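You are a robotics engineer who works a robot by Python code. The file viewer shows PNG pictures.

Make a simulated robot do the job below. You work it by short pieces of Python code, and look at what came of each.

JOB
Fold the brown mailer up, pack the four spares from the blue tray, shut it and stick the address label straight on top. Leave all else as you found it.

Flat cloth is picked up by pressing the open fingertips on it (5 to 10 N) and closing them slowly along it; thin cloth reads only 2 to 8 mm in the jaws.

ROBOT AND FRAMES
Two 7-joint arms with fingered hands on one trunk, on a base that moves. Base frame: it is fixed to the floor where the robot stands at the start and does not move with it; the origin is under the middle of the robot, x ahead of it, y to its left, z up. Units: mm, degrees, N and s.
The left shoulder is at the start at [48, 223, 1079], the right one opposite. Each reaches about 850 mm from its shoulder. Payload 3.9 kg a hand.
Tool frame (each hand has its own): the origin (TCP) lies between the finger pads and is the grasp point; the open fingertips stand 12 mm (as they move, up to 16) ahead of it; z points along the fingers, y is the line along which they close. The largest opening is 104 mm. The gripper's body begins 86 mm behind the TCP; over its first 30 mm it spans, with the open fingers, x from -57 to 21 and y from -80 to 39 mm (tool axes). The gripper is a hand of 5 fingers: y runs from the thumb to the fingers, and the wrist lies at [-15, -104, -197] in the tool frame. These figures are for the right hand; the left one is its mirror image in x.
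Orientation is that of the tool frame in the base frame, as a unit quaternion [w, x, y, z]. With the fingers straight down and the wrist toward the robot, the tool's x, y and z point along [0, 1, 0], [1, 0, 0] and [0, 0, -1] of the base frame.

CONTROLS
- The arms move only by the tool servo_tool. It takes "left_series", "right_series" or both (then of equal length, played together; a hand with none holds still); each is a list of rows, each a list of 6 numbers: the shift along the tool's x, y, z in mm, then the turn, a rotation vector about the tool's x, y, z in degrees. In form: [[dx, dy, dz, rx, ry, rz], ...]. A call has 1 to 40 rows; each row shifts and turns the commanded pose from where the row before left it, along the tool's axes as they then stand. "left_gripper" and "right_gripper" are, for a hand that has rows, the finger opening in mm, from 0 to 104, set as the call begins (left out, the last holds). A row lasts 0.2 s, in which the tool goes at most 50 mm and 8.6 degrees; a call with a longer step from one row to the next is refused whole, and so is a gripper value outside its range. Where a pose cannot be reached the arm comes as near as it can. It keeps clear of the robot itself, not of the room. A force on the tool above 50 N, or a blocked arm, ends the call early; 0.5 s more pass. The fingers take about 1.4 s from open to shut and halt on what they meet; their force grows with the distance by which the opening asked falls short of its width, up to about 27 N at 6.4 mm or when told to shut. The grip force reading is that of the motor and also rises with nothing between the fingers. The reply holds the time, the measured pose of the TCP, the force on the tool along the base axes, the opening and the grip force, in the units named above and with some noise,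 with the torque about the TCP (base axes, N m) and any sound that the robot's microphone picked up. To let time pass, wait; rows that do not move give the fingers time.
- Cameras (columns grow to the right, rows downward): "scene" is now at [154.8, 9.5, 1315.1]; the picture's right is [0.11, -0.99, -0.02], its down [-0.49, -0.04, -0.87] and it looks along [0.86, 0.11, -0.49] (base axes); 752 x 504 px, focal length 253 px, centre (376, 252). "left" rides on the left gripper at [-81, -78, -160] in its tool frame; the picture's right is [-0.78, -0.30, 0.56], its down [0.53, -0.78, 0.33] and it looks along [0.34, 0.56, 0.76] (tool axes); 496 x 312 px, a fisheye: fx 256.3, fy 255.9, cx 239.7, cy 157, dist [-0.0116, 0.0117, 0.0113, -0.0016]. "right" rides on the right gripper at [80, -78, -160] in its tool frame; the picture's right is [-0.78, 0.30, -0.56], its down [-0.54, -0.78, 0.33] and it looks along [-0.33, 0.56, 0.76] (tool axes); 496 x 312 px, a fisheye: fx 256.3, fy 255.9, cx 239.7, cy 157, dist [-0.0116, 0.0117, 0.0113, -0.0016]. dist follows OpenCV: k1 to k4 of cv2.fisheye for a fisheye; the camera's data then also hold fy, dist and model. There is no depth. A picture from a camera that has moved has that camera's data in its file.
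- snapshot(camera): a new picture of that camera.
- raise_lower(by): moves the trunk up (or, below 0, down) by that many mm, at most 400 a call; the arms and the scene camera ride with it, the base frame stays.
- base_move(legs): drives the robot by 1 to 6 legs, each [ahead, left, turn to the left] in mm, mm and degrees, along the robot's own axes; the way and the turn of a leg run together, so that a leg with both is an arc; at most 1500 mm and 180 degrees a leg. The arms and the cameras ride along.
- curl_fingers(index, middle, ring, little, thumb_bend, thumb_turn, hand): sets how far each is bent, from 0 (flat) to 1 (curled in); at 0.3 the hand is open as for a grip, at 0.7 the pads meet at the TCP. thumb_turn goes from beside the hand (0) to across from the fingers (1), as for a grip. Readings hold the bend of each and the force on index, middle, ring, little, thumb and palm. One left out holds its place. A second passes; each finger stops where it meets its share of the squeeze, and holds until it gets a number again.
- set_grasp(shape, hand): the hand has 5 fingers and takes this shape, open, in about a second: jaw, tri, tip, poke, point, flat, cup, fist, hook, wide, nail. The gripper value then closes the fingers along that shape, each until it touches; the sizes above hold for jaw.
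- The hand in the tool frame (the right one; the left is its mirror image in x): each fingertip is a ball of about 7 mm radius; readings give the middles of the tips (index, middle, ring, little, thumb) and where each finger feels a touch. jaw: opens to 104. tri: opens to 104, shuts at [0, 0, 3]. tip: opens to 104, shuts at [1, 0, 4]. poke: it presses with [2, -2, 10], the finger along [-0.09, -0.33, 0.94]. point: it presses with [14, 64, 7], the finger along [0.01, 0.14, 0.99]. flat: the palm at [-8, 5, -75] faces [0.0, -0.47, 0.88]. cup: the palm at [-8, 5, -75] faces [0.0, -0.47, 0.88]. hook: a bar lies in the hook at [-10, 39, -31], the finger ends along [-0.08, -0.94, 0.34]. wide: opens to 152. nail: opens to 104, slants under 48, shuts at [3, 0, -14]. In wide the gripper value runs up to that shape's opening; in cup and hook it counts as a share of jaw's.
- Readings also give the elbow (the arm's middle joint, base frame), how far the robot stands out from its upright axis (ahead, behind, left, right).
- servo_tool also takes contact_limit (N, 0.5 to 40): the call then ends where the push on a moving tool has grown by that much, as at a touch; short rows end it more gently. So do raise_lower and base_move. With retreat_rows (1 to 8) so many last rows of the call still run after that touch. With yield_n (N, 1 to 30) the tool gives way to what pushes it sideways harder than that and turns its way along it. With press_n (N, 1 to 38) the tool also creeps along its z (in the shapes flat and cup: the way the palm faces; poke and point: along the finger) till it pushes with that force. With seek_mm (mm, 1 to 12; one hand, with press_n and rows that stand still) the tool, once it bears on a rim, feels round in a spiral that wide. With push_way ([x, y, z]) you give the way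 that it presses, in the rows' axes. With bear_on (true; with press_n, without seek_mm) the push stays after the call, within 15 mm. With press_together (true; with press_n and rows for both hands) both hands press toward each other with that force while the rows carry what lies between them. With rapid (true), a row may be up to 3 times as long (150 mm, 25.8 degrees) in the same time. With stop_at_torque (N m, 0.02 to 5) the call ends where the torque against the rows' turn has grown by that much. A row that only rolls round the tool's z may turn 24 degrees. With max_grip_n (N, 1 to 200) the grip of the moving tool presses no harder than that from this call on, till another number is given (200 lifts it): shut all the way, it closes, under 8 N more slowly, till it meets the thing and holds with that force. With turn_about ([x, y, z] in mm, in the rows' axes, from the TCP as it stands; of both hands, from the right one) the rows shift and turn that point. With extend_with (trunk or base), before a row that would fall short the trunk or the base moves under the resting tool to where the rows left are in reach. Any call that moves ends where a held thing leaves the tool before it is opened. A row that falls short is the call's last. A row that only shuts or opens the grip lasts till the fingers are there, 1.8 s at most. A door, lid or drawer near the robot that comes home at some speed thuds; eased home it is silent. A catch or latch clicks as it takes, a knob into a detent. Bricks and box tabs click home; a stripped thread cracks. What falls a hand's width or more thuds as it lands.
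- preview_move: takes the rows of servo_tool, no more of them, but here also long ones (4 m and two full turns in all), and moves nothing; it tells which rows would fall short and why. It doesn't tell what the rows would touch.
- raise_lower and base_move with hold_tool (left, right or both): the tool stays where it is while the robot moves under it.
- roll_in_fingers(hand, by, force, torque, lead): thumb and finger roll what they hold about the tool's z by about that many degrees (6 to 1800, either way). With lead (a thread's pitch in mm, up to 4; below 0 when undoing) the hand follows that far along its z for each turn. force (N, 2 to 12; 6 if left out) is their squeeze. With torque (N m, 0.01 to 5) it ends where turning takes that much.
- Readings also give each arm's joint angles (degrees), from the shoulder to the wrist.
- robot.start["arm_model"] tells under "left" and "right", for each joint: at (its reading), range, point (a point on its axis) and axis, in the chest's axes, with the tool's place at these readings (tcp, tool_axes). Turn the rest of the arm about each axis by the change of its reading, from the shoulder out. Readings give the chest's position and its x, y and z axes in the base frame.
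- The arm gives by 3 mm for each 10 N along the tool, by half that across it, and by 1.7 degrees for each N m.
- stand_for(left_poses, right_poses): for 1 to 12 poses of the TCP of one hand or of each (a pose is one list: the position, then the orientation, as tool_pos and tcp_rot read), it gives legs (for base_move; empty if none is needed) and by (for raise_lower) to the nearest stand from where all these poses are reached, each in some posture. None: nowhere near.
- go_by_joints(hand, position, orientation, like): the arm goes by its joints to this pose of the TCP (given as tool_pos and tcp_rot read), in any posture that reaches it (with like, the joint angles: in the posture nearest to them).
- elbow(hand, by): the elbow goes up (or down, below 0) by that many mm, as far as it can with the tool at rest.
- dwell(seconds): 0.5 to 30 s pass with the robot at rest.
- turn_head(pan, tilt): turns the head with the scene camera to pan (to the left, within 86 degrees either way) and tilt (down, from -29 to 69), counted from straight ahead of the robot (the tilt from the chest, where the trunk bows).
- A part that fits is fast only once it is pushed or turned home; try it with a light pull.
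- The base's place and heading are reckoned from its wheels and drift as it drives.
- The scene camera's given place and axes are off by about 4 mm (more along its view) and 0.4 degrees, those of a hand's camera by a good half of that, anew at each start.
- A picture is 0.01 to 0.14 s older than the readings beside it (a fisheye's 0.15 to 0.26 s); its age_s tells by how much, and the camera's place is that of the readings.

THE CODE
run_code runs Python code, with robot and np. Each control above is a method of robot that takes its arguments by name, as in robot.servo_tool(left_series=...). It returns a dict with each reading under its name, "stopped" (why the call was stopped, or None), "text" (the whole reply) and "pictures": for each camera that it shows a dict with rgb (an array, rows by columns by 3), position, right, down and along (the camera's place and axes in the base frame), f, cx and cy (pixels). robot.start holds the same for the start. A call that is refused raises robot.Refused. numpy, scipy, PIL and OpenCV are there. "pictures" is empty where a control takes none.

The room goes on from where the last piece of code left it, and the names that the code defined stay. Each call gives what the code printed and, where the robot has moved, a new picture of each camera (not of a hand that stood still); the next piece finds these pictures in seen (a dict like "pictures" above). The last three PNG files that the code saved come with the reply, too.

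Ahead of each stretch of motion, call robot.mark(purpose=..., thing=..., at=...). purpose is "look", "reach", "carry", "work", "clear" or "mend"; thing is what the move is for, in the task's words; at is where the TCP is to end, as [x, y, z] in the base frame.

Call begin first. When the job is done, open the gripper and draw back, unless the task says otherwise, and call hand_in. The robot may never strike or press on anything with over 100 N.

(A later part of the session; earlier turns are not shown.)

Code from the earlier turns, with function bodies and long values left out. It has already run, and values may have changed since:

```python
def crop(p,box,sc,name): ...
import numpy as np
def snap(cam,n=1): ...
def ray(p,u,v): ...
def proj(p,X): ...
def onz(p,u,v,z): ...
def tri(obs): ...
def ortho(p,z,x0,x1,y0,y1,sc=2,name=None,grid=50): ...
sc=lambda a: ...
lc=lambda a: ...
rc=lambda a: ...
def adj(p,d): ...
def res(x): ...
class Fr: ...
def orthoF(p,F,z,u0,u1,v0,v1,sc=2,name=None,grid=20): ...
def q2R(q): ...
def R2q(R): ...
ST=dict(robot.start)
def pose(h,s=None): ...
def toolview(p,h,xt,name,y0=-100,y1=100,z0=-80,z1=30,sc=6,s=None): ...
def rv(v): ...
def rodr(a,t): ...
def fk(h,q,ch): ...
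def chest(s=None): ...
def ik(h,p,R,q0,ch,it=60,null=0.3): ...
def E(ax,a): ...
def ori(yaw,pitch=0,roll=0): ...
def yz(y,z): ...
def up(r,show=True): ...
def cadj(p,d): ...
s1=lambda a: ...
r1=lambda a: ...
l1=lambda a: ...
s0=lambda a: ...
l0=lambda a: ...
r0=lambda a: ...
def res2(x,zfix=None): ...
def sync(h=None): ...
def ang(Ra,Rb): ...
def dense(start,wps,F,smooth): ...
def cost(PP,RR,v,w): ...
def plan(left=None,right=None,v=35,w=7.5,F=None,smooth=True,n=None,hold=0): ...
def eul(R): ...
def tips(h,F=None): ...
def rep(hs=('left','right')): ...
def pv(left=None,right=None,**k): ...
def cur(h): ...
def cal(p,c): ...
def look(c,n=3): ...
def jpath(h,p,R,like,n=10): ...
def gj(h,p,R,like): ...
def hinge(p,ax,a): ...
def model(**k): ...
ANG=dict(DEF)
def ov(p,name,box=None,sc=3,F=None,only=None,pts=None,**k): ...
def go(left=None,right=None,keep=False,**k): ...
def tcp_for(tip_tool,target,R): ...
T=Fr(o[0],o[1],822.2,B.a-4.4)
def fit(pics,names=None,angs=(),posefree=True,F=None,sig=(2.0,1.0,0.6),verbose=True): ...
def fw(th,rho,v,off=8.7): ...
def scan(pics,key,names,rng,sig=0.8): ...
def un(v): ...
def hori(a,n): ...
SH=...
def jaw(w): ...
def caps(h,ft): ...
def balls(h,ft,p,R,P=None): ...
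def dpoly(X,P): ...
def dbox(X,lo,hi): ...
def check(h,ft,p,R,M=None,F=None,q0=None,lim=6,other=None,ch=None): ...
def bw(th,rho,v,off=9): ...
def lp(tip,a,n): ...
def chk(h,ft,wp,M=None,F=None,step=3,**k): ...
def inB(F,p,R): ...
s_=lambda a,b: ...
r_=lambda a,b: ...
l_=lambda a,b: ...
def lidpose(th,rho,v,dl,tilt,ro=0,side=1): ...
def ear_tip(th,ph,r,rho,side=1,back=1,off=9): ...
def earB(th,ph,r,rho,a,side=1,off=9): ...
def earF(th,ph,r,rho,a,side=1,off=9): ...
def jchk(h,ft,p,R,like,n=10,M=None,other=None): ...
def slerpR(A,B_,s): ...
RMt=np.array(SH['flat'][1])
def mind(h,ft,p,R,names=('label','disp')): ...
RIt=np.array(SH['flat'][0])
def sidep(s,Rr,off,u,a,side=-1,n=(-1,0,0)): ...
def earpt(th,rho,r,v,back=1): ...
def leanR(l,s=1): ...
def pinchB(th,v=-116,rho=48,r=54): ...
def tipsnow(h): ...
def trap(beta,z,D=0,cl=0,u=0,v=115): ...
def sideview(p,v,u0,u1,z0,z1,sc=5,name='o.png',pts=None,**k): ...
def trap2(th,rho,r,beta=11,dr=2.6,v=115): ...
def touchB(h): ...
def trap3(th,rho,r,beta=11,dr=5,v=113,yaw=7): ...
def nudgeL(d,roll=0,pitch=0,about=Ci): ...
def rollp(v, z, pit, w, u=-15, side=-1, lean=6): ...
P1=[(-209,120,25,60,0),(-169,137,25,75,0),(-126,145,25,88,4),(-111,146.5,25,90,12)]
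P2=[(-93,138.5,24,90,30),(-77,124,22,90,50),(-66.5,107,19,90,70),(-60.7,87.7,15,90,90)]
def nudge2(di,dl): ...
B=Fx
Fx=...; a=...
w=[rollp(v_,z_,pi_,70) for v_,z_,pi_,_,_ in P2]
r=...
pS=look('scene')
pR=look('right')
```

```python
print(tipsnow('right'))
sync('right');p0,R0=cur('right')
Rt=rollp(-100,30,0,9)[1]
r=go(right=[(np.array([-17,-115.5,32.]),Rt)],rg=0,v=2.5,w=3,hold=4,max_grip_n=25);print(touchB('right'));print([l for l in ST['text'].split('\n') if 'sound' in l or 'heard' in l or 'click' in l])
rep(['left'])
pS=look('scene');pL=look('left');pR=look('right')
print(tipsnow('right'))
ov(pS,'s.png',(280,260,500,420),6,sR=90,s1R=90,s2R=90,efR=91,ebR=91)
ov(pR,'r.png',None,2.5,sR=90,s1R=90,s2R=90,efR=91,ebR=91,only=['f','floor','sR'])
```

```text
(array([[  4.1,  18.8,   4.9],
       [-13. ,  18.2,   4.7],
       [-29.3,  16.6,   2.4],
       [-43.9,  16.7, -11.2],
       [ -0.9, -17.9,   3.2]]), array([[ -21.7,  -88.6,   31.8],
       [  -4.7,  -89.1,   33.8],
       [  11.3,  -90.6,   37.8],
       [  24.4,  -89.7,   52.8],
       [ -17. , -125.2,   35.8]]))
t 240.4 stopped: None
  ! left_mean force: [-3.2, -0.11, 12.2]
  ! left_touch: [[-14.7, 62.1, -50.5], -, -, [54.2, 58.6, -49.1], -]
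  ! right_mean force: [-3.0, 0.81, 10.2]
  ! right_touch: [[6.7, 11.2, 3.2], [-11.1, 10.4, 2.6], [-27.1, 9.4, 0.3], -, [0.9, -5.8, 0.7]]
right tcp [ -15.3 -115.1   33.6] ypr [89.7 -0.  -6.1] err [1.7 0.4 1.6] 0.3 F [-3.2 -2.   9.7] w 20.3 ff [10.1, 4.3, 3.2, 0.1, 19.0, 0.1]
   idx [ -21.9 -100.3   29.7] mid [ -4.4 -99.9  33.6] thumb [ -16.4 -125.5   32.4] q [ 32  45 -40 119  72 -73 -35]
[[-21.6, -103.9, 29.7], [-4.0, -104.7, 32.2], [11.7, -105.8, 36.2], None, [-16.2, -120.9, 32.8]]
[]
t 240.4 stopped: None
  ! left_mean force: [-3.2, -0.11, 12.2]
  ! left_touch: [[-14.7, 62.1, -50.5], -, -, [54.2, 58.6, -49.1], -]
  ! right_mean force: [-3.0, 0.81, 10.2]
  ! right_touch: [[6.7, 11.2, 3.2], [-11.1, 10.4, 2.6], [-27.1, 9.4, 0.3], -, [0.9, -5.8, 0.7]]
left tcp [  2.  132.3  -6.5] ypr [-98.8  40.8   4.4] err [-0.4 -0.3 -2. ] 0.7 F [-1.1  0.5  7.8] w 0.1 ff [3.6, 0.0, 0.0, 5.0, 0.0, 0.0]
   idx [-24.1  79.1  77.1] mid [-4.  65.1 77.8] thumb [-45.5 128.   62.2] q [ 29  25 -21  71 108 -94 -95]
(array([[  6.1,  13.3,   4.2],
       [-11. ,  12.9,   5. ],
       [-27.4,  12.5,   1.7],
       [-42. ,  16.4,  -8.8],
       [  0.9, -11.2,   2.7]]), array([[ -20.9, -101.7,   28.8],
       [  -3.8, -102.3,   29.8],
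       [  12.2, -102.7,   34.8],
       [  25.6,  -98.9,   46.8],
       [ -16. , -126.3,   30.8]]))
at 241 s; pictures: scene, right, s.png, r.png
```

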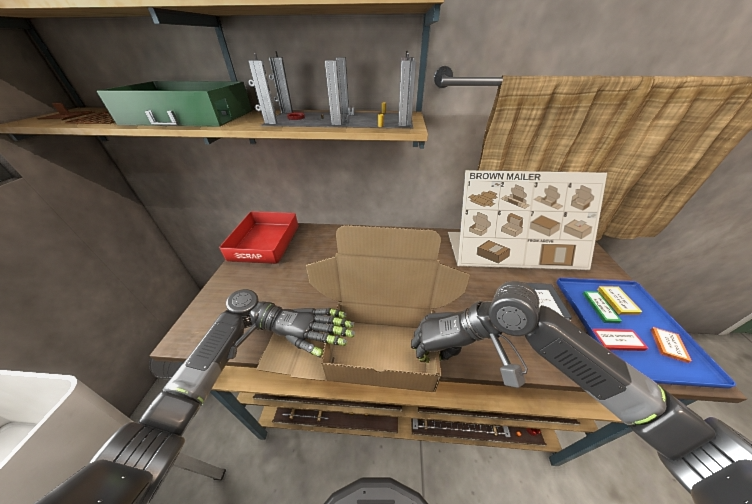

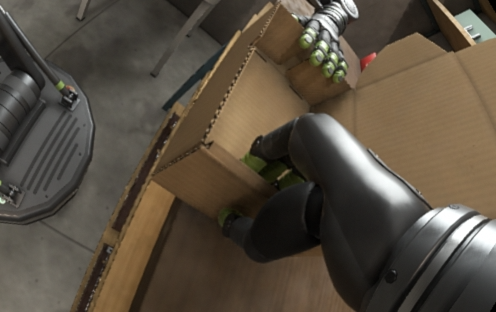

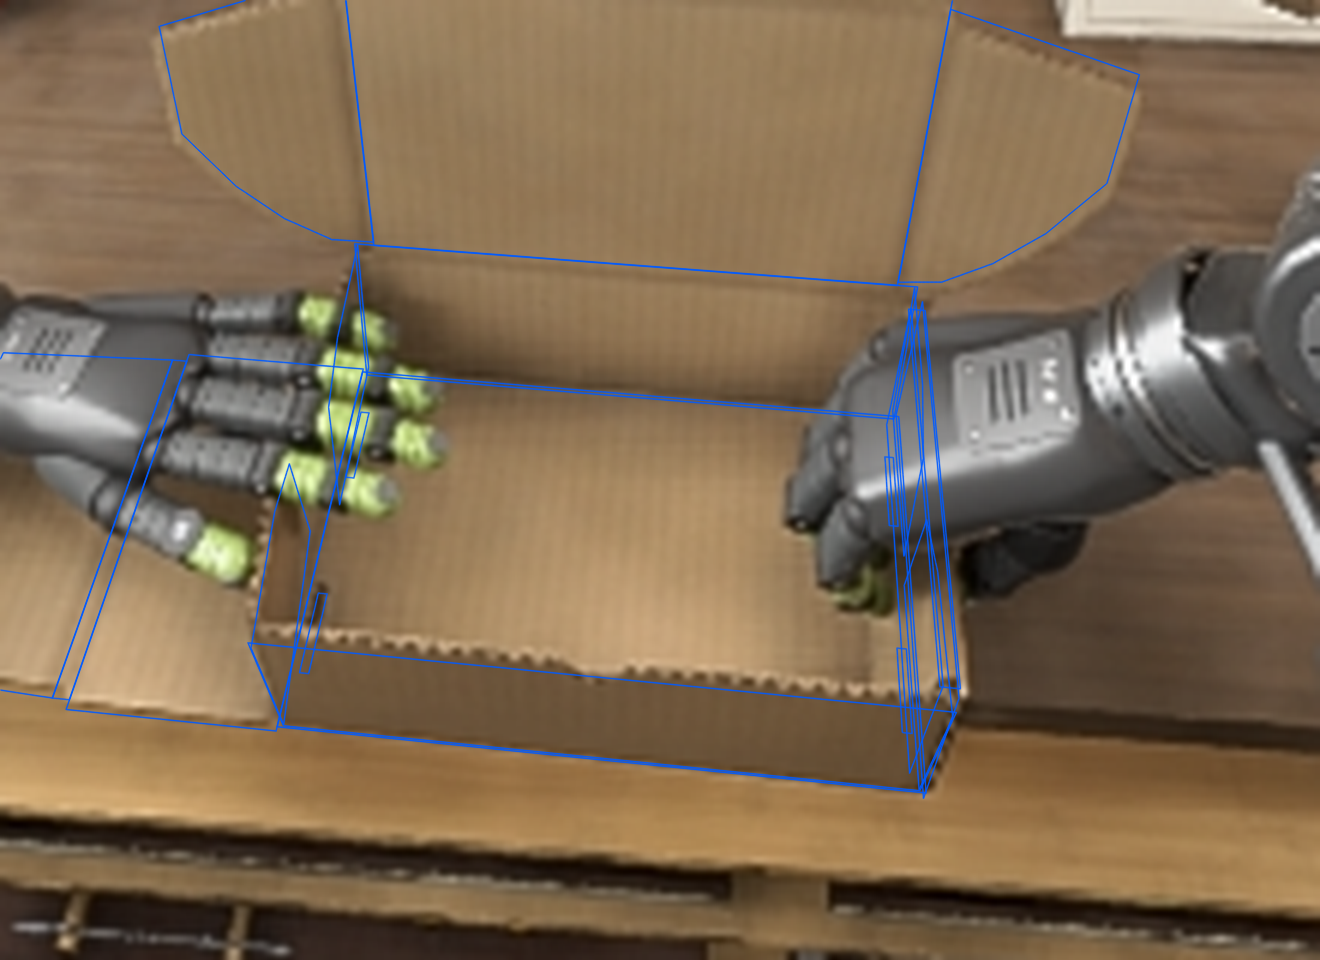

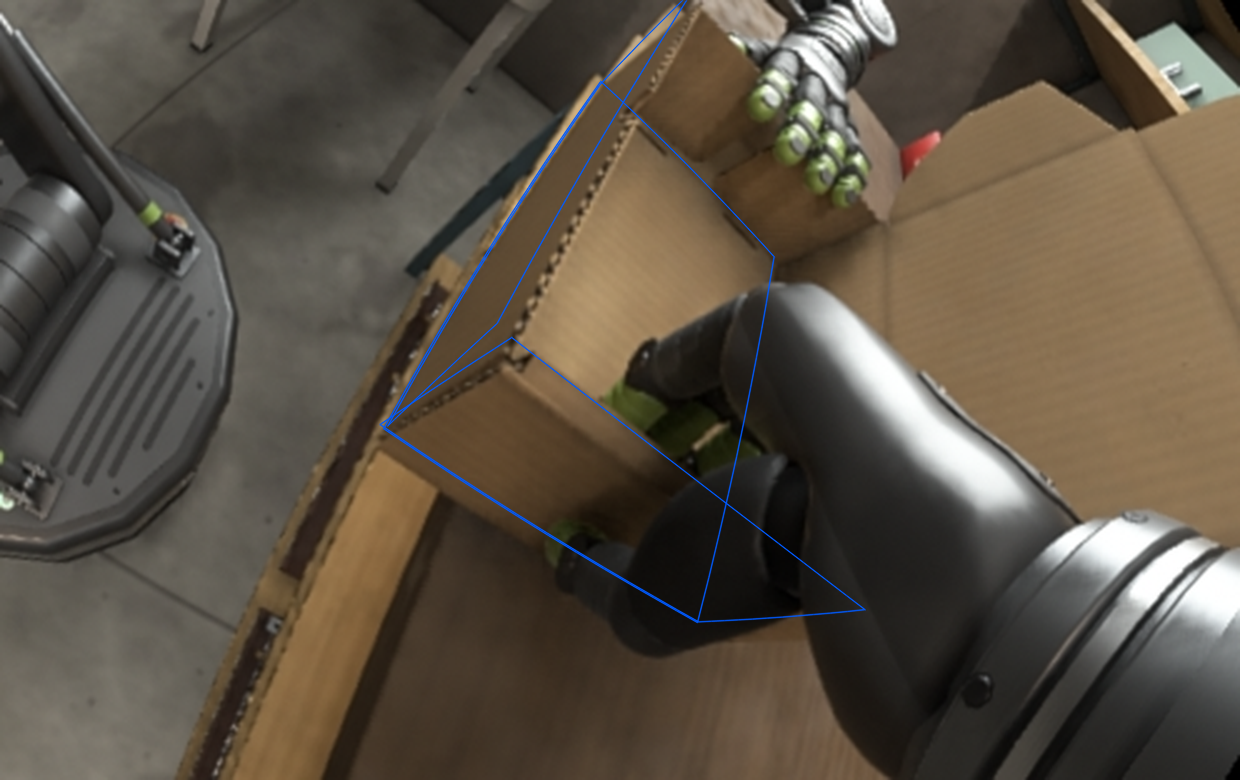

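```python
def snd(): return [l for l in ST['text'].split('\n') if any(k in l.lower() for k in('sound','heard','click','thud'))]
sync('right');p0,R0=cur('right')
r=go(right=[(p0+[1.5,0,4.5],R0)],rg=0,v=1.5,w=3,hold=4,max_grip_n=200);print(touchB('right'),snd())
rep(['left'])
pS=look('scene');pL=look('left');pR=look('right')
print(tipsnow('right'))
ov(pS,'s.png',(360,290,470,400),9,sR=90,s1R=90,s2R=90,efR=91,ebR=91,only=['slotR-40','slotR40'])
crop(pR,(120,80,330,270),5,'r.png')
```

```text
t 243.1 stopped: None
  ! left_mean force: [-1.55, 0.01, 10.21]
  ! left_touch: [[-15.2, 61.8, -51.0], -, -, [52.6, 57.8, -47.7], -]
  ! right_mean force: [-1.52, -1.91, 0.85]
  ! right_touch: [[3.6, 6.9, 3.0], [-11.4, 7.0, 2.7], [-27.8, 6.9, -1.5], [-43.2, 6.9, -11.8], [-1.0, -3.5, 0.9]]
right tcp [ -13.2 -117.3   34.7] ypr [89.8 -0.3 -5.8] err [ 0.6 -2.2 -3.4] 0.3 F [-1.2 -1.9 -0.2] w 12.0 ff [10.3, 5.1, 2.5, 1.4, 21.0, 0.0]
   idx [ -17.1 -105.9   31.6] mid [  -1.9 -105.6   34.2] thumb [ -13.6 -123.8   33.3] q [ 33  45 -40 119  72 -74 -36]
[[-16.5, -110.4, 31.3], [-1.6, -110.3, 33.1], [14.3, -110.5, 39.0], [28.6, -110.5, 50.8], [-12.2, -120.8, 33.9]] []
t 243.1 stopped: None
  ! left_mean force: [-1.55, 0.01, 10.21]
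  ! left_touch: [[-15.2, 61.8, -51.0], -, -, [52.6, 57.8, -47.7], -]
  ! right_mean force: [-1.52, -1.91, 0.85]
  ! right_touch: [[3.6, 6.9, 3.0], [-11.4, 7.0, 2.7], [-27.8, 6.9, -1.5], [-43.2, 6.9, -11.8], [-1.0, -3.5, 0.9]]
left tcp [  2.2 132.7  -6.6] ypr [-98.7  40.6   4.5] err [-0.3  0.2 -2.1] 0.8 F [-2.   0.6 11.1] w 95.8 ff [1.7, 0.0, 0.0, 10.2, 0.1, 0.0]
   idx [-24.2  78.7  72.8] mid [-4.  65.5 77.6] thumb [-45.5 128.3  62. ] q [ 29  25 -21  71 108 -94 -95]
(array([[  4.2,  12.2,   2.4],
       [-11.1,  12.9,   1. ],
       [-27.6,  13.5,  -2.4],
       [-42.9,  13.2, -13.9],
       [  0.5,  -6.2,  -0.1]]), array([[ -17.2, -105.1,   31.8],
       [  -2. , -104.4,   34.8],
       [  14.1, -103.9,   39.8],
       [  28.1, -104.1,   52.8],
       [ -13.8, -123.5,   34.8]]))
at 243 s; pictures: scene, right, left, s.png, r.png
```

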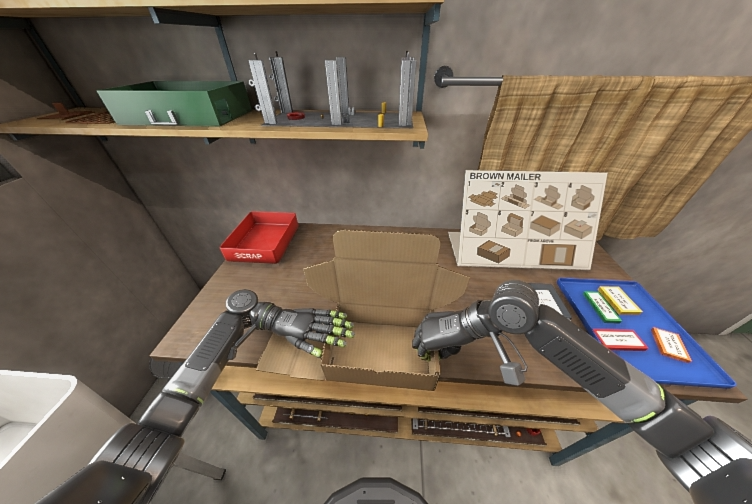

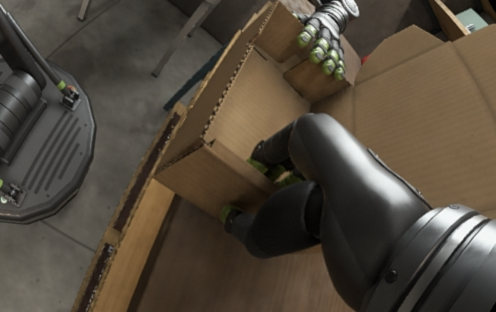

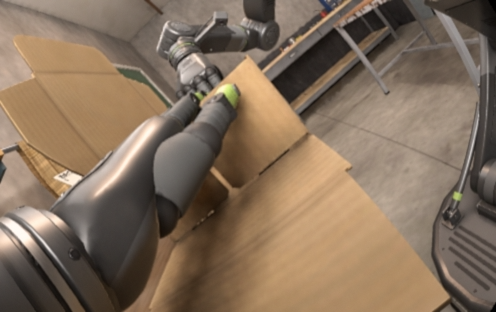

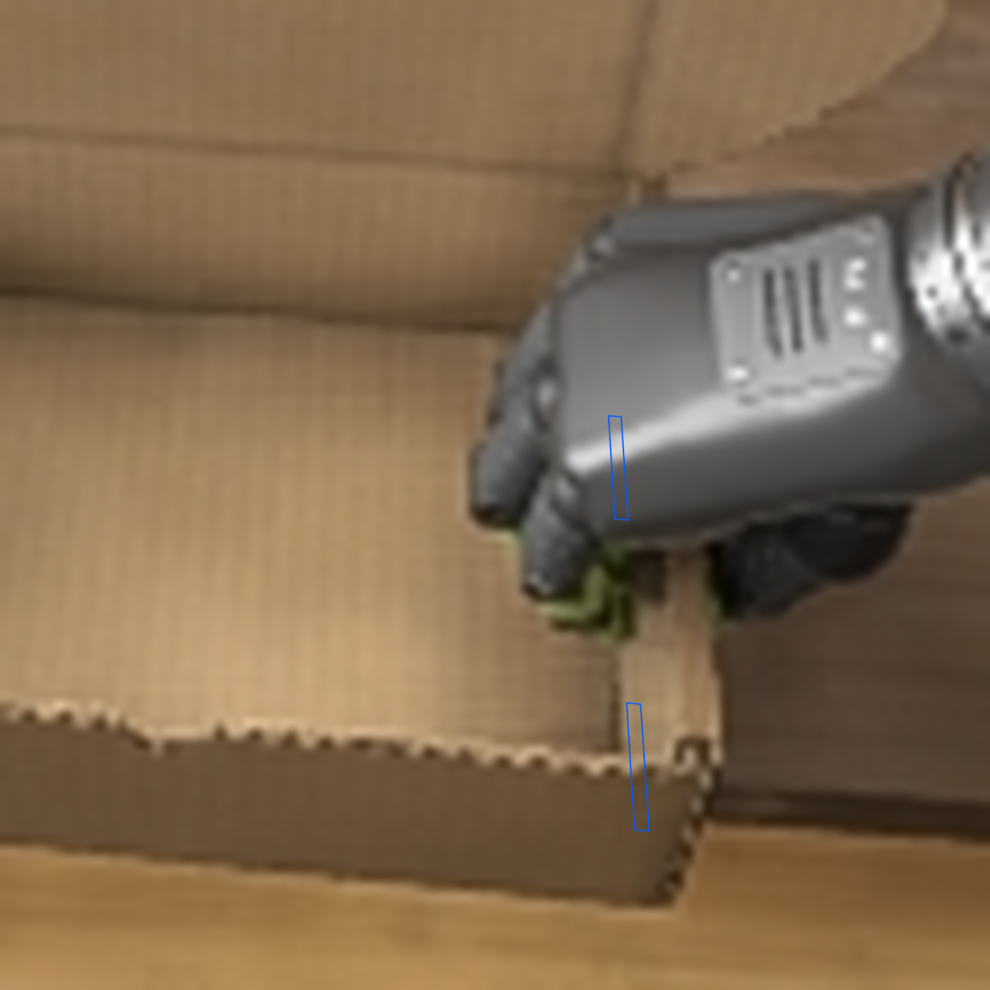

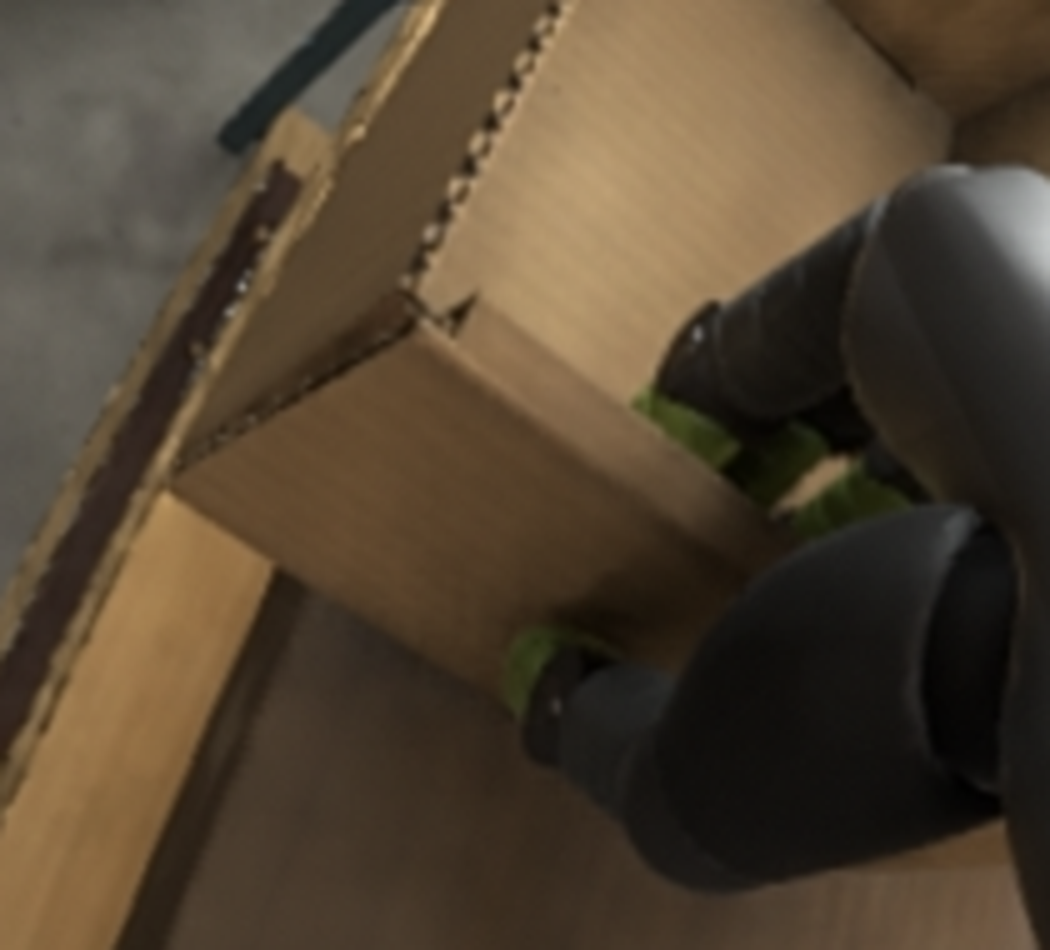

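```python
print([l for l in ST['text'].split('\n') if l.split(':')[0] not in('time_s',) and not l.startswith(('left','right','chest'))])
sync('right');p0,R0=cur('right')
r=go(right=[(p0+[0,0,-6],R0)],v=1.5,w=3,hold=2);print(touchB('right'),snd())
print([l for l in ST['text'].split('\n') if not l.startswith(('left','right','chest'))])
rep(['left'])
pS=look('scene',5);pR=look('right')
ov(pS,'s.png',(360,290,470,400),9,sR=90,s1R=90,s2R=90,efR=91,ebR=91,only=['slotR-40','slotR40'])
crop(pR,(120,80,330,270),5,'r.png')
```

```text
['trunk travel left (down, up): [-291.0, 100.0]', 'robot x, y, heading: [177.6, -21.9, 11.0]', 'stands out: [517.0, 374.0, 425.0, 526.0]', 'head pan, tilt: [0.1, 38.0]']
t 245.4 stopped: None
  ! left_mean force: [1.21, 0.19, 11.51]
  ! left_touch: [[-15.8, 62.2, -48.9], -, -, [54.4, 60.2, -50.4], -]
  ! right_mean force: [-1.4, -4.37, 11.05]
  ! right_touch: [[4.1, 7.2, 3.0], [-10.5, 6.8, 1.5], [-27.8, 6.9, -1.2], [-43.0, 7.5, -12.3], [-0.4, -2.7, 1.1]]
right tcp [ -12.4 -117.    33.7] ypr [89.7 -0.  -6.3] err [0.8 0.3 5. ] 0.5 F [-1.7 -4.9 11. ] w 11.9 ff [10.7, 5.2, 2.6, 1.1, 24.2, 0.0]
   idx [ -16.2 -105.5   30.6] mid [  -1.  -105.3   33.3] thumb [ -12.8 -123.5   32.3] q [ 32  45 -40 119  72 -73 -36]
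[[-16.1, -109.7, 30.3], [-1.8, -110.2, 33.4], [15.1, -110.2, 37.9], [29.0, -109.7, 50.6], [-11.9, -119.7, 32.7]] []
['time_s: 245.4', 'trunk travel left (down, up): [-291.0, 100.0]', 'robot x, y, heading: [177.7, -21.9, 11.0]', 'stands out: [518.0, 374.0, 425.0, 526.0]', 'head pan, tilt: [0.1, 38.0]']
t 245.4 stopped: None
  ! left_mean force: [1.21, 0.19, 11.51]
  ! left_touch: [[-15.8, 62.2, -48.9], -, -, [54.4, 60.2, -50.4], -]
  ! right_mean force: [-1.4, -4.37, 11.05]
  ! right_touch: [[4.1, 7.2, 3.0], [-10.5, 6.8, 1.5], [-27.8, 6.9, -1.2], [-43.0, 7.5, -12.3], [-0.4, -2.7, 1.1]]
left tcp [  2.4 132.7  -7. ] ypr [-98.6  40.9   3.6] err [-0.1  0.2 -2.5] 0.4 F [-1.3  0.2  5.5] w 95.8 ff [0.4, 0.0, 0.0, 6.4, 0.0, 0.0]
   idx [-23.6  79.   74.4] mid [-2.2 65.6 77.4] thumb [-44.1 128.3  62.4] q [ 29  25 -21  70 108 -94 -95]
at 246 s; pictures: scene, s.png, r.png
```

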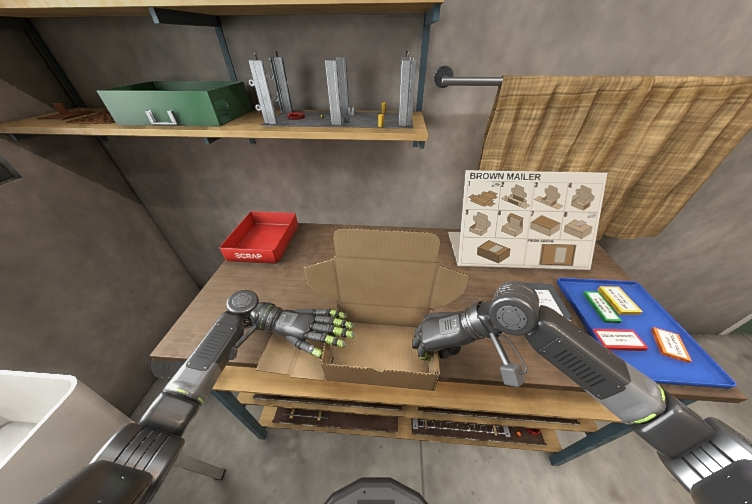

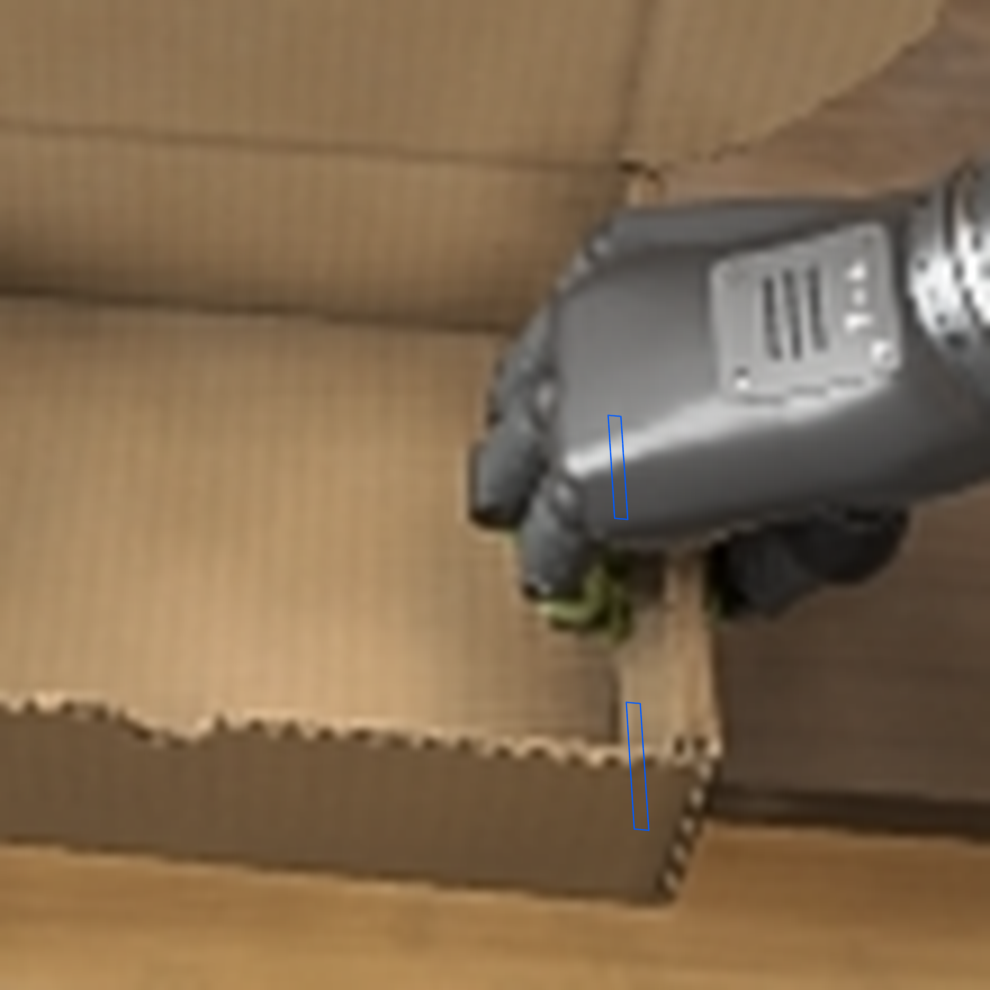

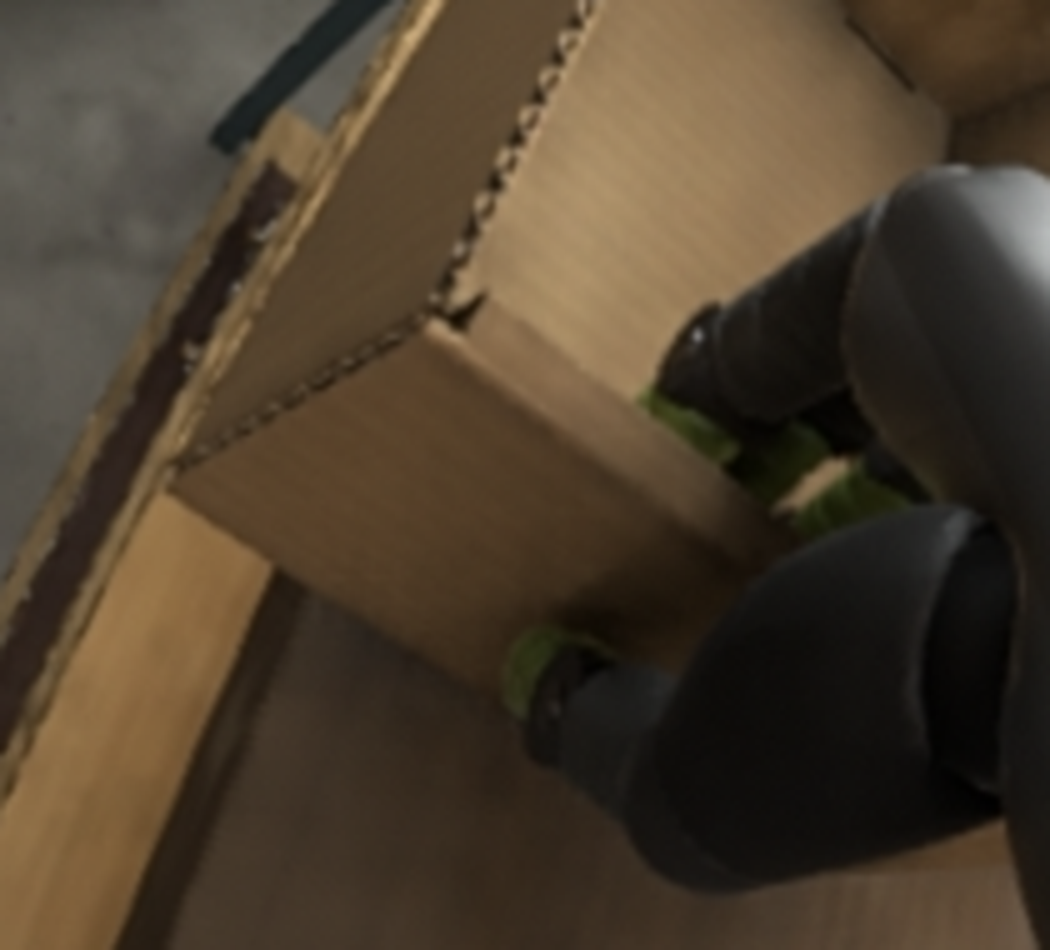

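```python
SND=[]
_snap0=robot.snapshot;_prev0=robot.preview_move
def _log(r):
    for l in r.get('text','').split('\n'):
        if any(k in l.lower() for k in('sound','heard','click','thud')): SND.append((ST['time_s'],l));print('SOUND',l)
    return r
def snap(cam,n=1):
    acc=None
    for i in range(n):
        r=_log(robot.snapshot(camera=cam)); p=r['pictures'][cam]
        acc=p['rgb'].astype(float) if acc is None else acc+p['rgb']
    p=dict(p); p['rgb']=np.clip(acc/n+0.5,0,255).astype(np.uint8); return p
def tipsnow(h):
    r=_log(robot.preview_move(**{h+'_series':[[0]*6]}));k=[k for k in r if 'fingertips' in k][0];o,R=pose(h);X=np.array(r[k],float);return ((X-o)@R).round(1),B.l(X)
ANG.update(sR=90,s1R=90,s2R=90,efR=90,ebR=90,f=89,b=88,lid=3)
oL=pose('left');_,BL=check('left',SH['flat'],B.l(oL[0]),B.R.T@oL[1])
ph=rollp(-30,7+8,-8,104,u=-10,lean=0)
print(ph[0]);check('right',jaw(104),ph[0]-[0,0,8],ph[1],model(**ANG),other=BL,lim=10)
for s in(0.3,0.6): check('right',jaw(104),np.array([-12,-117,34])*(1-s)+ph[0]*s,ph[1],model(**ANG),other=BL,lim=10)
```

```text
[  2 133  -7] q [ 30  27 -25  70 112 -92 -96]  []
[-10.  -87.9  27.2]
   [-10 -88  19] q [ 44  39 -53 111  71 -78 -28]  ['m3/floor -2', 't1/efR 6', 't1/sR -2', 't1/s1R -3', 't1/s2R 2', 'm3/table 2']
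   [ -11 -108   32] q [ 44  42 -51 113  74 -79 -29]  ['m3/table 15']
   [ -11 -100   30] q [ 45  41 -52 113  73 -79 -28]  ['m3/floor 9', 'm3/table 13']
at 246 s; pictures: none, as the robot has not moved
```

```python
ph=rollp(-38,10.5,-8,104,u=-10,lean=0)
robot.mark(purpose="work",thing="hold the box floor down while the left side is raised",at=[float(a) for a in B.w(ph[0])])
sync('right');p0,R0=cur('right')
r=go(right=[(p0+[0,3,4],R0),(ph[0]+[0,-2,8],ph[1]),(ph[0]+[0,0,4],ph[1])],rg=104,v=5,w=2.5);print(snd(),touchB('right'))
r=up(robot.servo_tool(right_series=[[0]*6]*3,press_n=13,bear_on=True),False);rep();print(snd(),touchB('right'),touchB('left'))
pS=look('scene',5);pR=look('right')
ov(pS,'s.png',(300,280,480,410),7,only=['slotR-40','slotR40','s1R'])
crop(pR,(100,60,330,270),5,'r.png')
```

```text
t 247.4 stopped: None
  ! left_touch: [[-15.2, 62.2, -49.4], -, -, [53.2, 57.9, -47.5], -]
  ! right_touch: [-, -, -, -, [3.5, -32.5, -50.4]]
  ! heard: click, click
right tcp [-12.  -94.7  22.7] ypr [90.1 -8.3  0.3] err [-2.   1.2 -4. ] 0.4 F [ 0.1 -1.3  1.3] w 102.0 ff [0.0, 0.0, 0.0, 0.1, 1.6, 0.0]
   idx [-18.5 -37.8  10.9] mid [ -1.  -36.1  10.1] thumb [ -11.6 -155.7   30. ] q [ 40  37 -46 112  69 -83 -29]
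['heard: click, click'] [None, None, None, None, [-15.2, -119.6, 77.3]]
t 248.6 stopped: None
  ! left_mean force: [-1.22, 0.15, 10.23]
  ! left_touch: [[-14.4, 60.5, -48.1], -, -, [53.8, 57.6, -46.7], -]
  ! right_mean force: [0.39, -3.72, 8.76]
  ! right_touch: [-, [-9.4, 61.2, 10.7], -, -, [3.9, -29.5, -54.7]]
left tcp [  0.9 132.3  -5.1] ypr [-98.8  40.8   4.2] err [-1.5 -0.2 -0.6] 0.6 F [-2.6  0.2 11.6] w 0.0 ff [5.2, 0.0, 0.1, 6.8, 0.0, 0.0]
   idx [-24.3  77.9  79.1] mid [-4.9 65.2 79.2] thumb [-46.3 128.1  63.8] q [ 29  25 -21  71 108 -94 -95]
right tcp [-12.1 -95.6  20.2] ypr [90.2 -7.3 -0. ] err [-2.1  0.3 -6.5] 0.7 F [-0.4 -3.3 11. ] w 99.5 ff [0.0, 5.7, 0.1, 0.1, 5.5, 0.0]
   idx [-18.5 -38.5   9.3] mid [ -0.6 -37.5   9.2] thumb [ -12.2 -153.8   25.7] q [ 40  38 -46 112  69 -82 -30]
[] [None, [-2.8, -36.2, 1.8], None, None, [-15.9, -117.9, 78.2]] [[-20.9, 121.2, 69.6], None, None, [46.7, 111.9, 71.6], None]
at 249 s; pictures: scene, right, left, s.png, r.png
```

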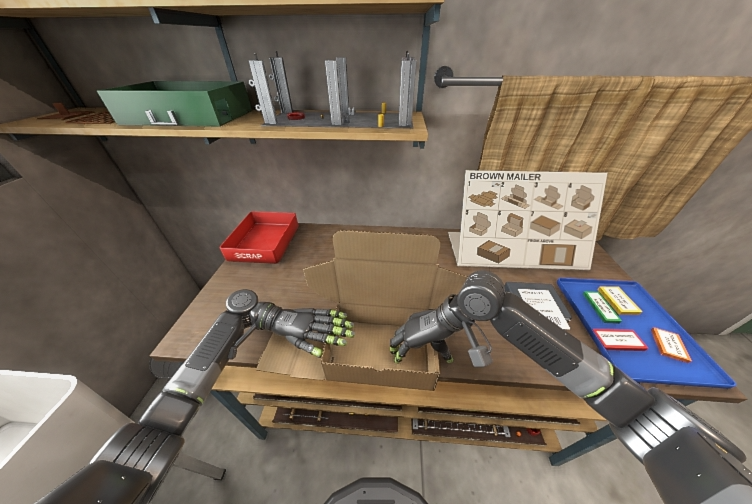

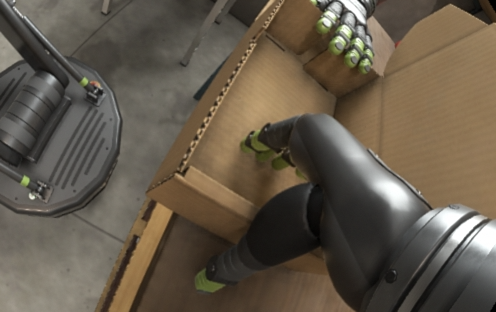

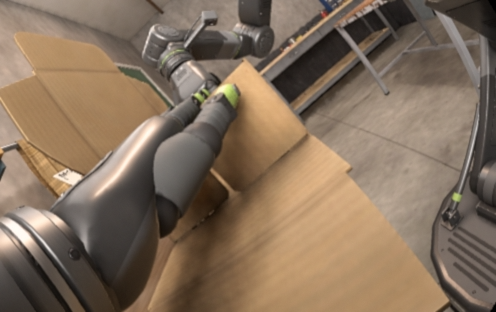

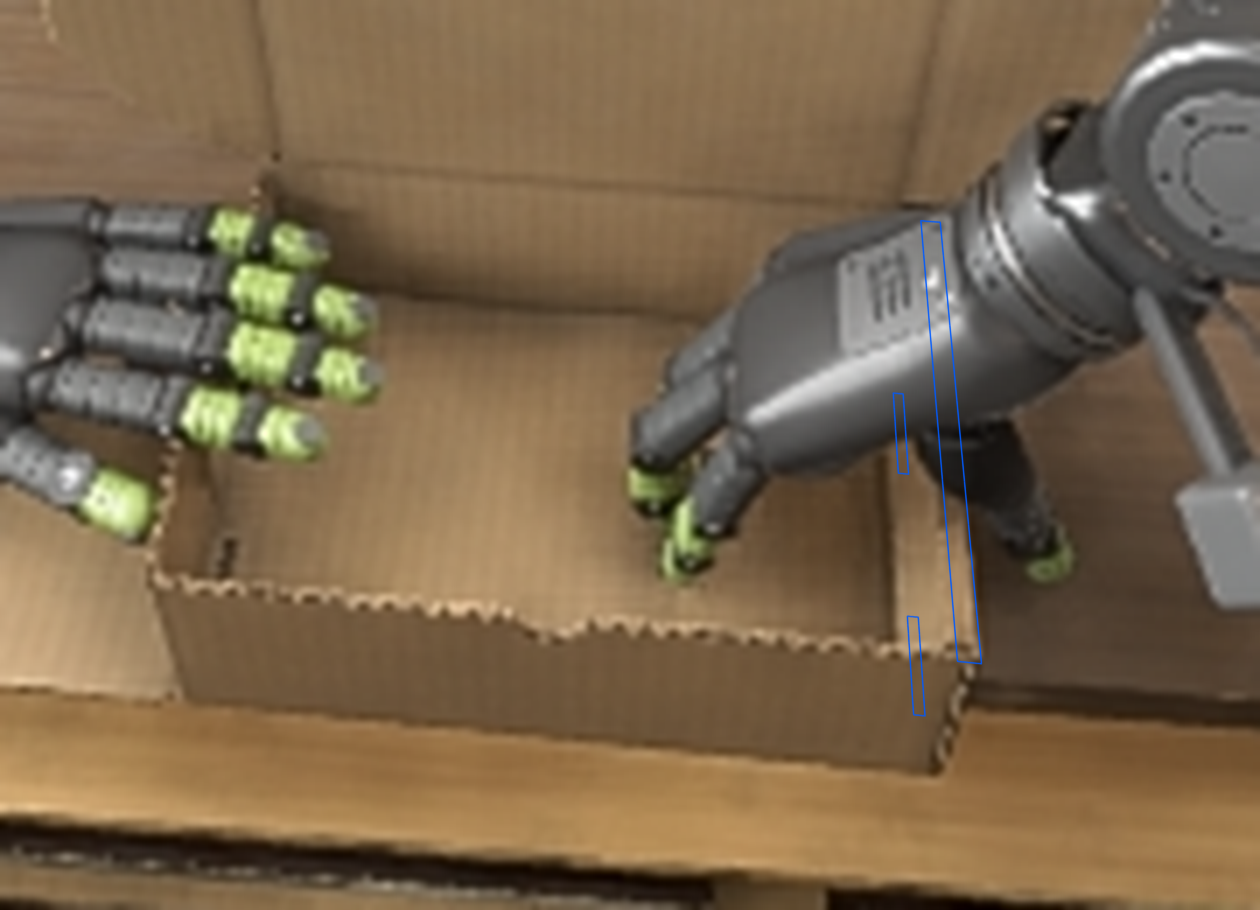

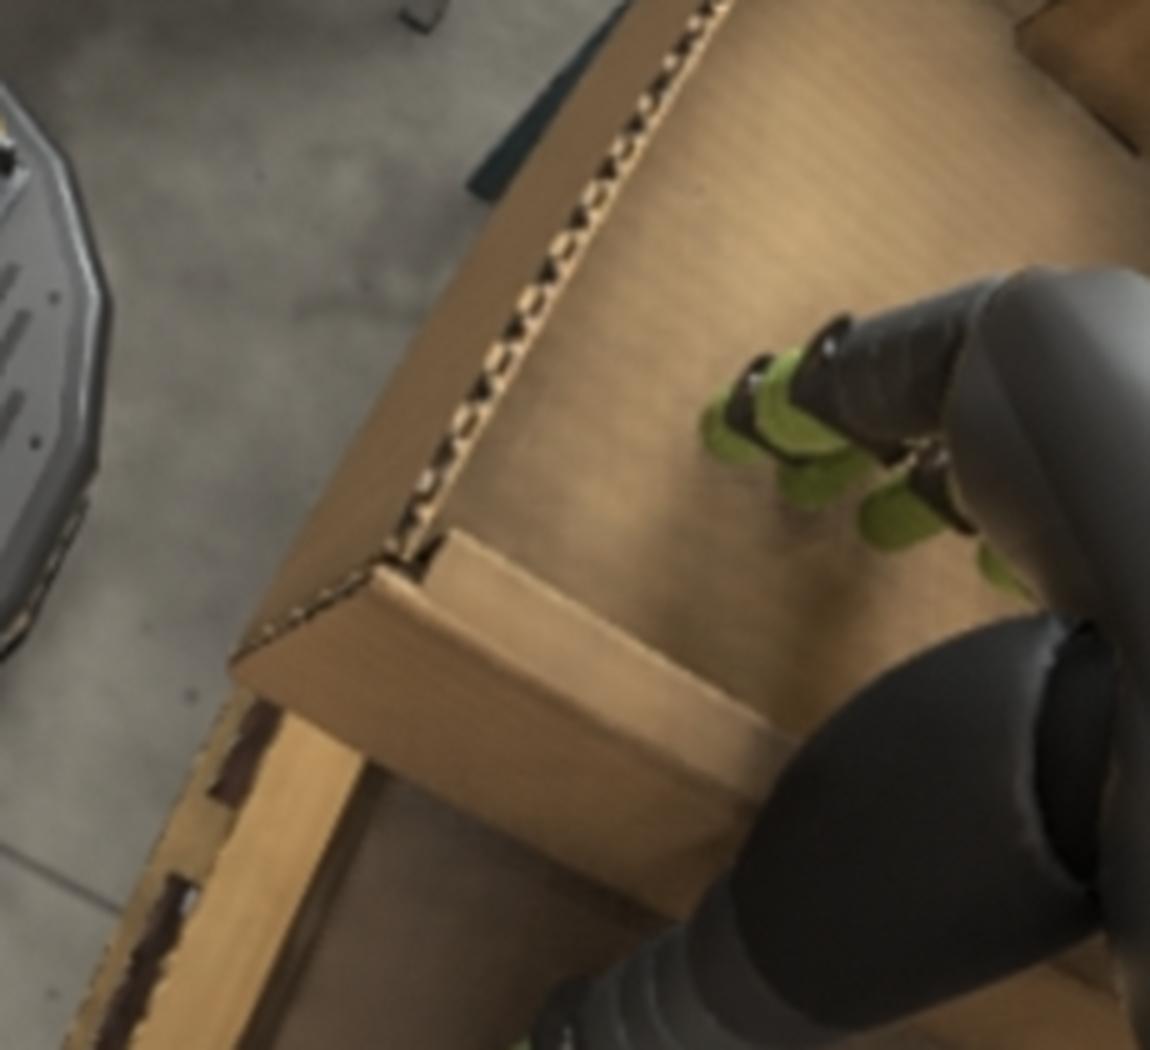

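```python
Fx,a=fit([pS],names=['f','lid','tuck','dL','dR','sL','s2L','s1R'],angs=('f','b'))
print(B.l(Fx.o),Fx.a-B.a);B=Fx;ANG.update(f=a['f'],b=a['b'])
ov(pS,'s.png',(240,200,520,420),4.5)
def edge_u(v_):
    a_=B.l(T.w([0,-500,0]));b_=B.l(T.w([0,500,0]));return a_[0]+(b_[0]-a_[0])*(v_-a_[1])/(b_[1]-a_[1])
print(edge_u(265),edge_u(-117))
oR=pose('right');_,BR=check('right',jaw(100),B.l(oR[0]),B.R.T@oR[1])
```

```text
fit: T [ 46.7 -11.5   0. ] angle -1.96 {'f': np.float64(89.6), 'b': np.float64(87.8)}
[2.1 3.2 0. ] -0.4675502499905573
-55.76936644297004 -42.720309405418654
   [-13 -99  20] q [ 43  40 -52 112  72 -78 -29]  ['m3/table 4']
at 249 s; pictures: s.png
```

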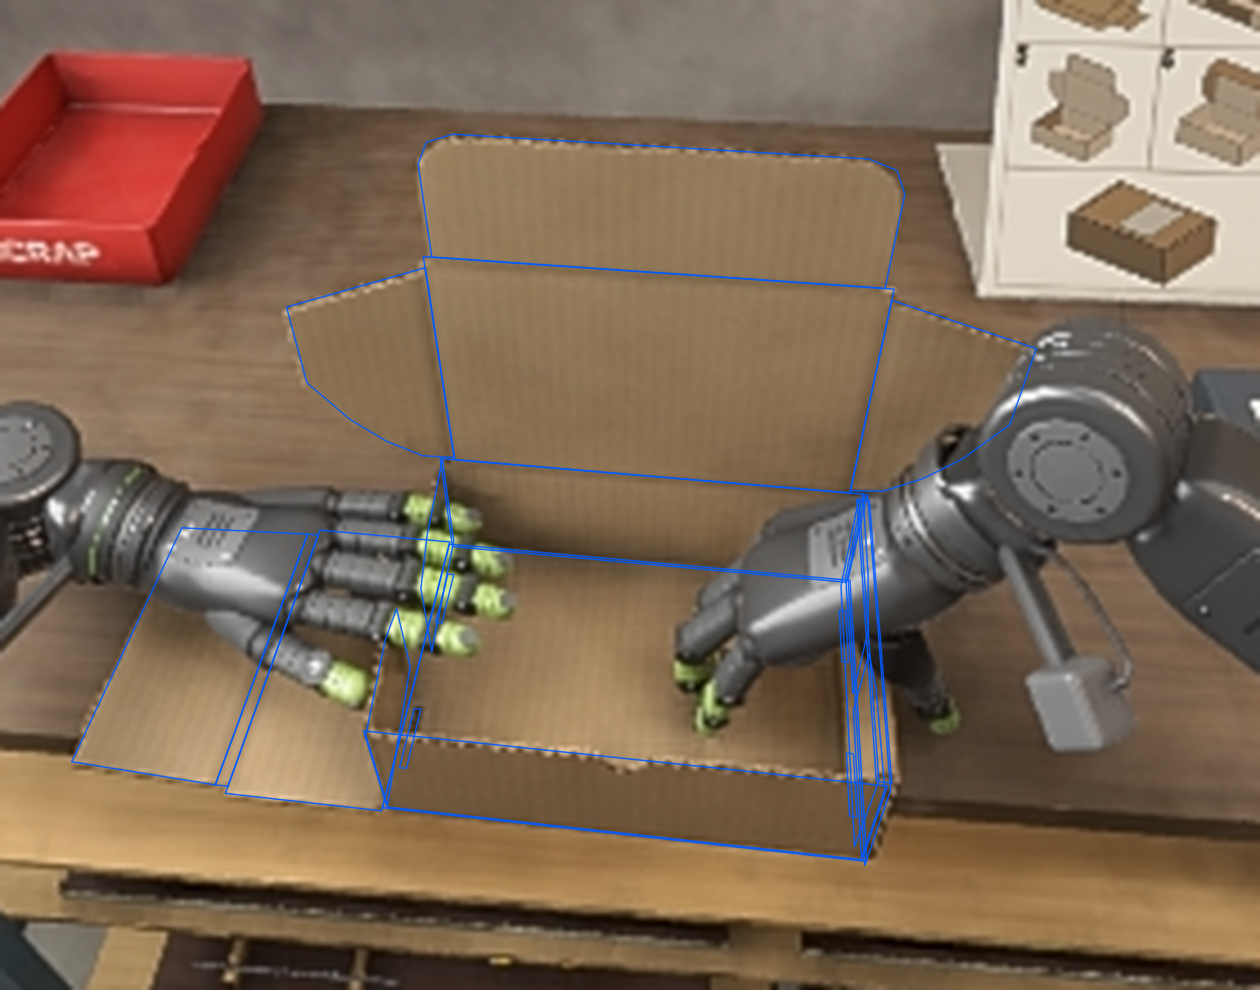

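```python
ANG.update(efL=92,ebL=92)
aL=(0.3,0.84,-0.45);nL=(-0.86,-0.25,0.44)
LI=RIt*[-1,1,1];LMt=RMt*[-1,1,1]
RvL=hori(np.array(aL)*[1,-1,1],nL)
sync('left');p0,R0=cur('left')
rel=[(p0+[0,-2,9],R0),(p0+[0,-6,13],R0),(p0+[-4,18,42],R0)]
Rm=slerpR(R0,RvL,0.3);Rm2=slerpR(R0,RvL,0.7)
tr=[(tcp_for(LI,[-48,185,112],Rm),Rm),(tcp_for(LI,[-72,275,78],Rm2),Rm2),(tcp_for(LI,[-80,303,22],RvL),RvL),(tcp_for(LI,[-79,299,-8],RvL),RvL)]
KSL=[(0,147,25,-67,aL),(8,146,19,-66.5,aL),(18,145,15,-59,aL),(32,144,11,-48,(0.25,0.87,-0.42))]
wsL=[sidep(*k,side=1,n=nL) for k in KSL]
Rend=ori(-90,25,0)
def midp(s,Rr,u,R):
    t=np.radians(s);return tcp_for(LMt,[u,117+Rr*np.cos(t)+9*np.sin(t),-1+Rr*np.sin(t)-9*np.cos(t)],R),R
for s,Rr,u,f in((48,128,-32,0.25),(64,134,-18,0.55),(78,140,-8,0.85),(88,142,-5,1.0)):
    wsL.append(midp(s,Rr,u,slerpR(wsL[3][1],Rend,f)))
chk('left',SH['flat'],rel+tr,step=2,other=BR)
q=[-20,45,10,100,120,-75,0]
for w_,S_ in zip(wsL,(0,8,18,32,50,64,78,88)):
    a=dict(ANG);a.update(sL=S_);q,_=check('left',SH['flat'],*w_,model(**a),q0=q,other=BR)
    X=np.array(SH['flat'])*[-1,1,1]@w_[1].T+w_[0];print('      ',X[0],X[1],X[4])
r=pv(left=rel+tr+wsL,v=45,w=8.4)
```

```text
[ -8 153  37] q [ 30  32 -23  76 116 -93 -88]  []
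   [-35 190  37] q [ 26  38 -22  78 121 -92 -77]  []
   [-72 226  37] q [ 20  44 -19  81 125 -92 -66]  []
   [-100  254   39] q [ 13  48 -14  82 127 -91 -55]  []
   [-129  280   47] q [  6  52  -9  84 129 -92 -43]  []
   [-153  300   57] q [ -2  55  -2  86 131 -92 -31]  []
   [-164  310   62] q [ -7  56   2  87 130 -91 -18]  []
   [-167  313   64] q [ -9  56   4  88 129 -90  -4]  []
   [-169  315   65] q [-12  57   6  90 127 -89  10]  []
   [-168  312   35] q [-11  55   3  87 124 -89  15]  ['i2/table 8']
   [-156  277   17] q [ -9  51  -1  89 120 -85  16]  ['i2/table -2']
       [-67. 264. -26.] [-72.  261.9 -50.3] [-74.1 290.3  20. ]
   [-155  277   44] q [-10  52   2  93 121 -85  20]  ['i2/table -0']
       [-66.5 264.2   0.5] [-71.5 262.2 -23.8] [-73.6 290.5  46.5]
   [-148  272   73] q [ -9  54   4  96 122 -85  25]  ['m3/table 4']
       [-59.  259.5  29.5] [-64.  257.5   5.2] [-66.1 285.8  75.5]
   [-135  264  110] q [ -3  54   2  97 125 -88  30]  ['i3/s2L 3']
       [-48.  244.9  66. ] [-53.5 242.2  41.9] [-53.  273.3 111. ]
   [-130  249  114] q [  5  53  -2  99 122 -89   7]  ['i3/s2L -8']
       [-37.8 211.1 112.2] [-32.  209.3  88.1] [-57.1 240.5 152.5]
   [-102  248   90] q [ 15  50 -10  94 119 -91 -27]  ['i3/s2L -3']
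       [-35.3 187.7 133. ] [-18.  183.8 115.5] [-65.8 222.2 160.1]
   [-47 238  76] q [ 26  47 -18  90 114 -90 -59]  ['m3/s2L 1']
       [-30.5 163.7 140.1] [ -8.  154.9 134.1] [-61.8 205.6 150.9]
   [-15 219  78] q [ 32  46 -23  90 112 -87 -74]  ['m3/s2L 1']
       [-27.  142.6 140.5] [ -5.  131.  140.6] [-54.5 188.3 143.9]
[35] every row is in reach
left fingertips at the last pose, as now bent (base frame): [[536.0, 181.0, 962.0], [559.0, 172.0, 957.0], [579.0, 184.0, 958.0], [600.0, 212.0, 958.0], [503.0, 225.0, 963.0]]
at 249 s; pictures: scene
```

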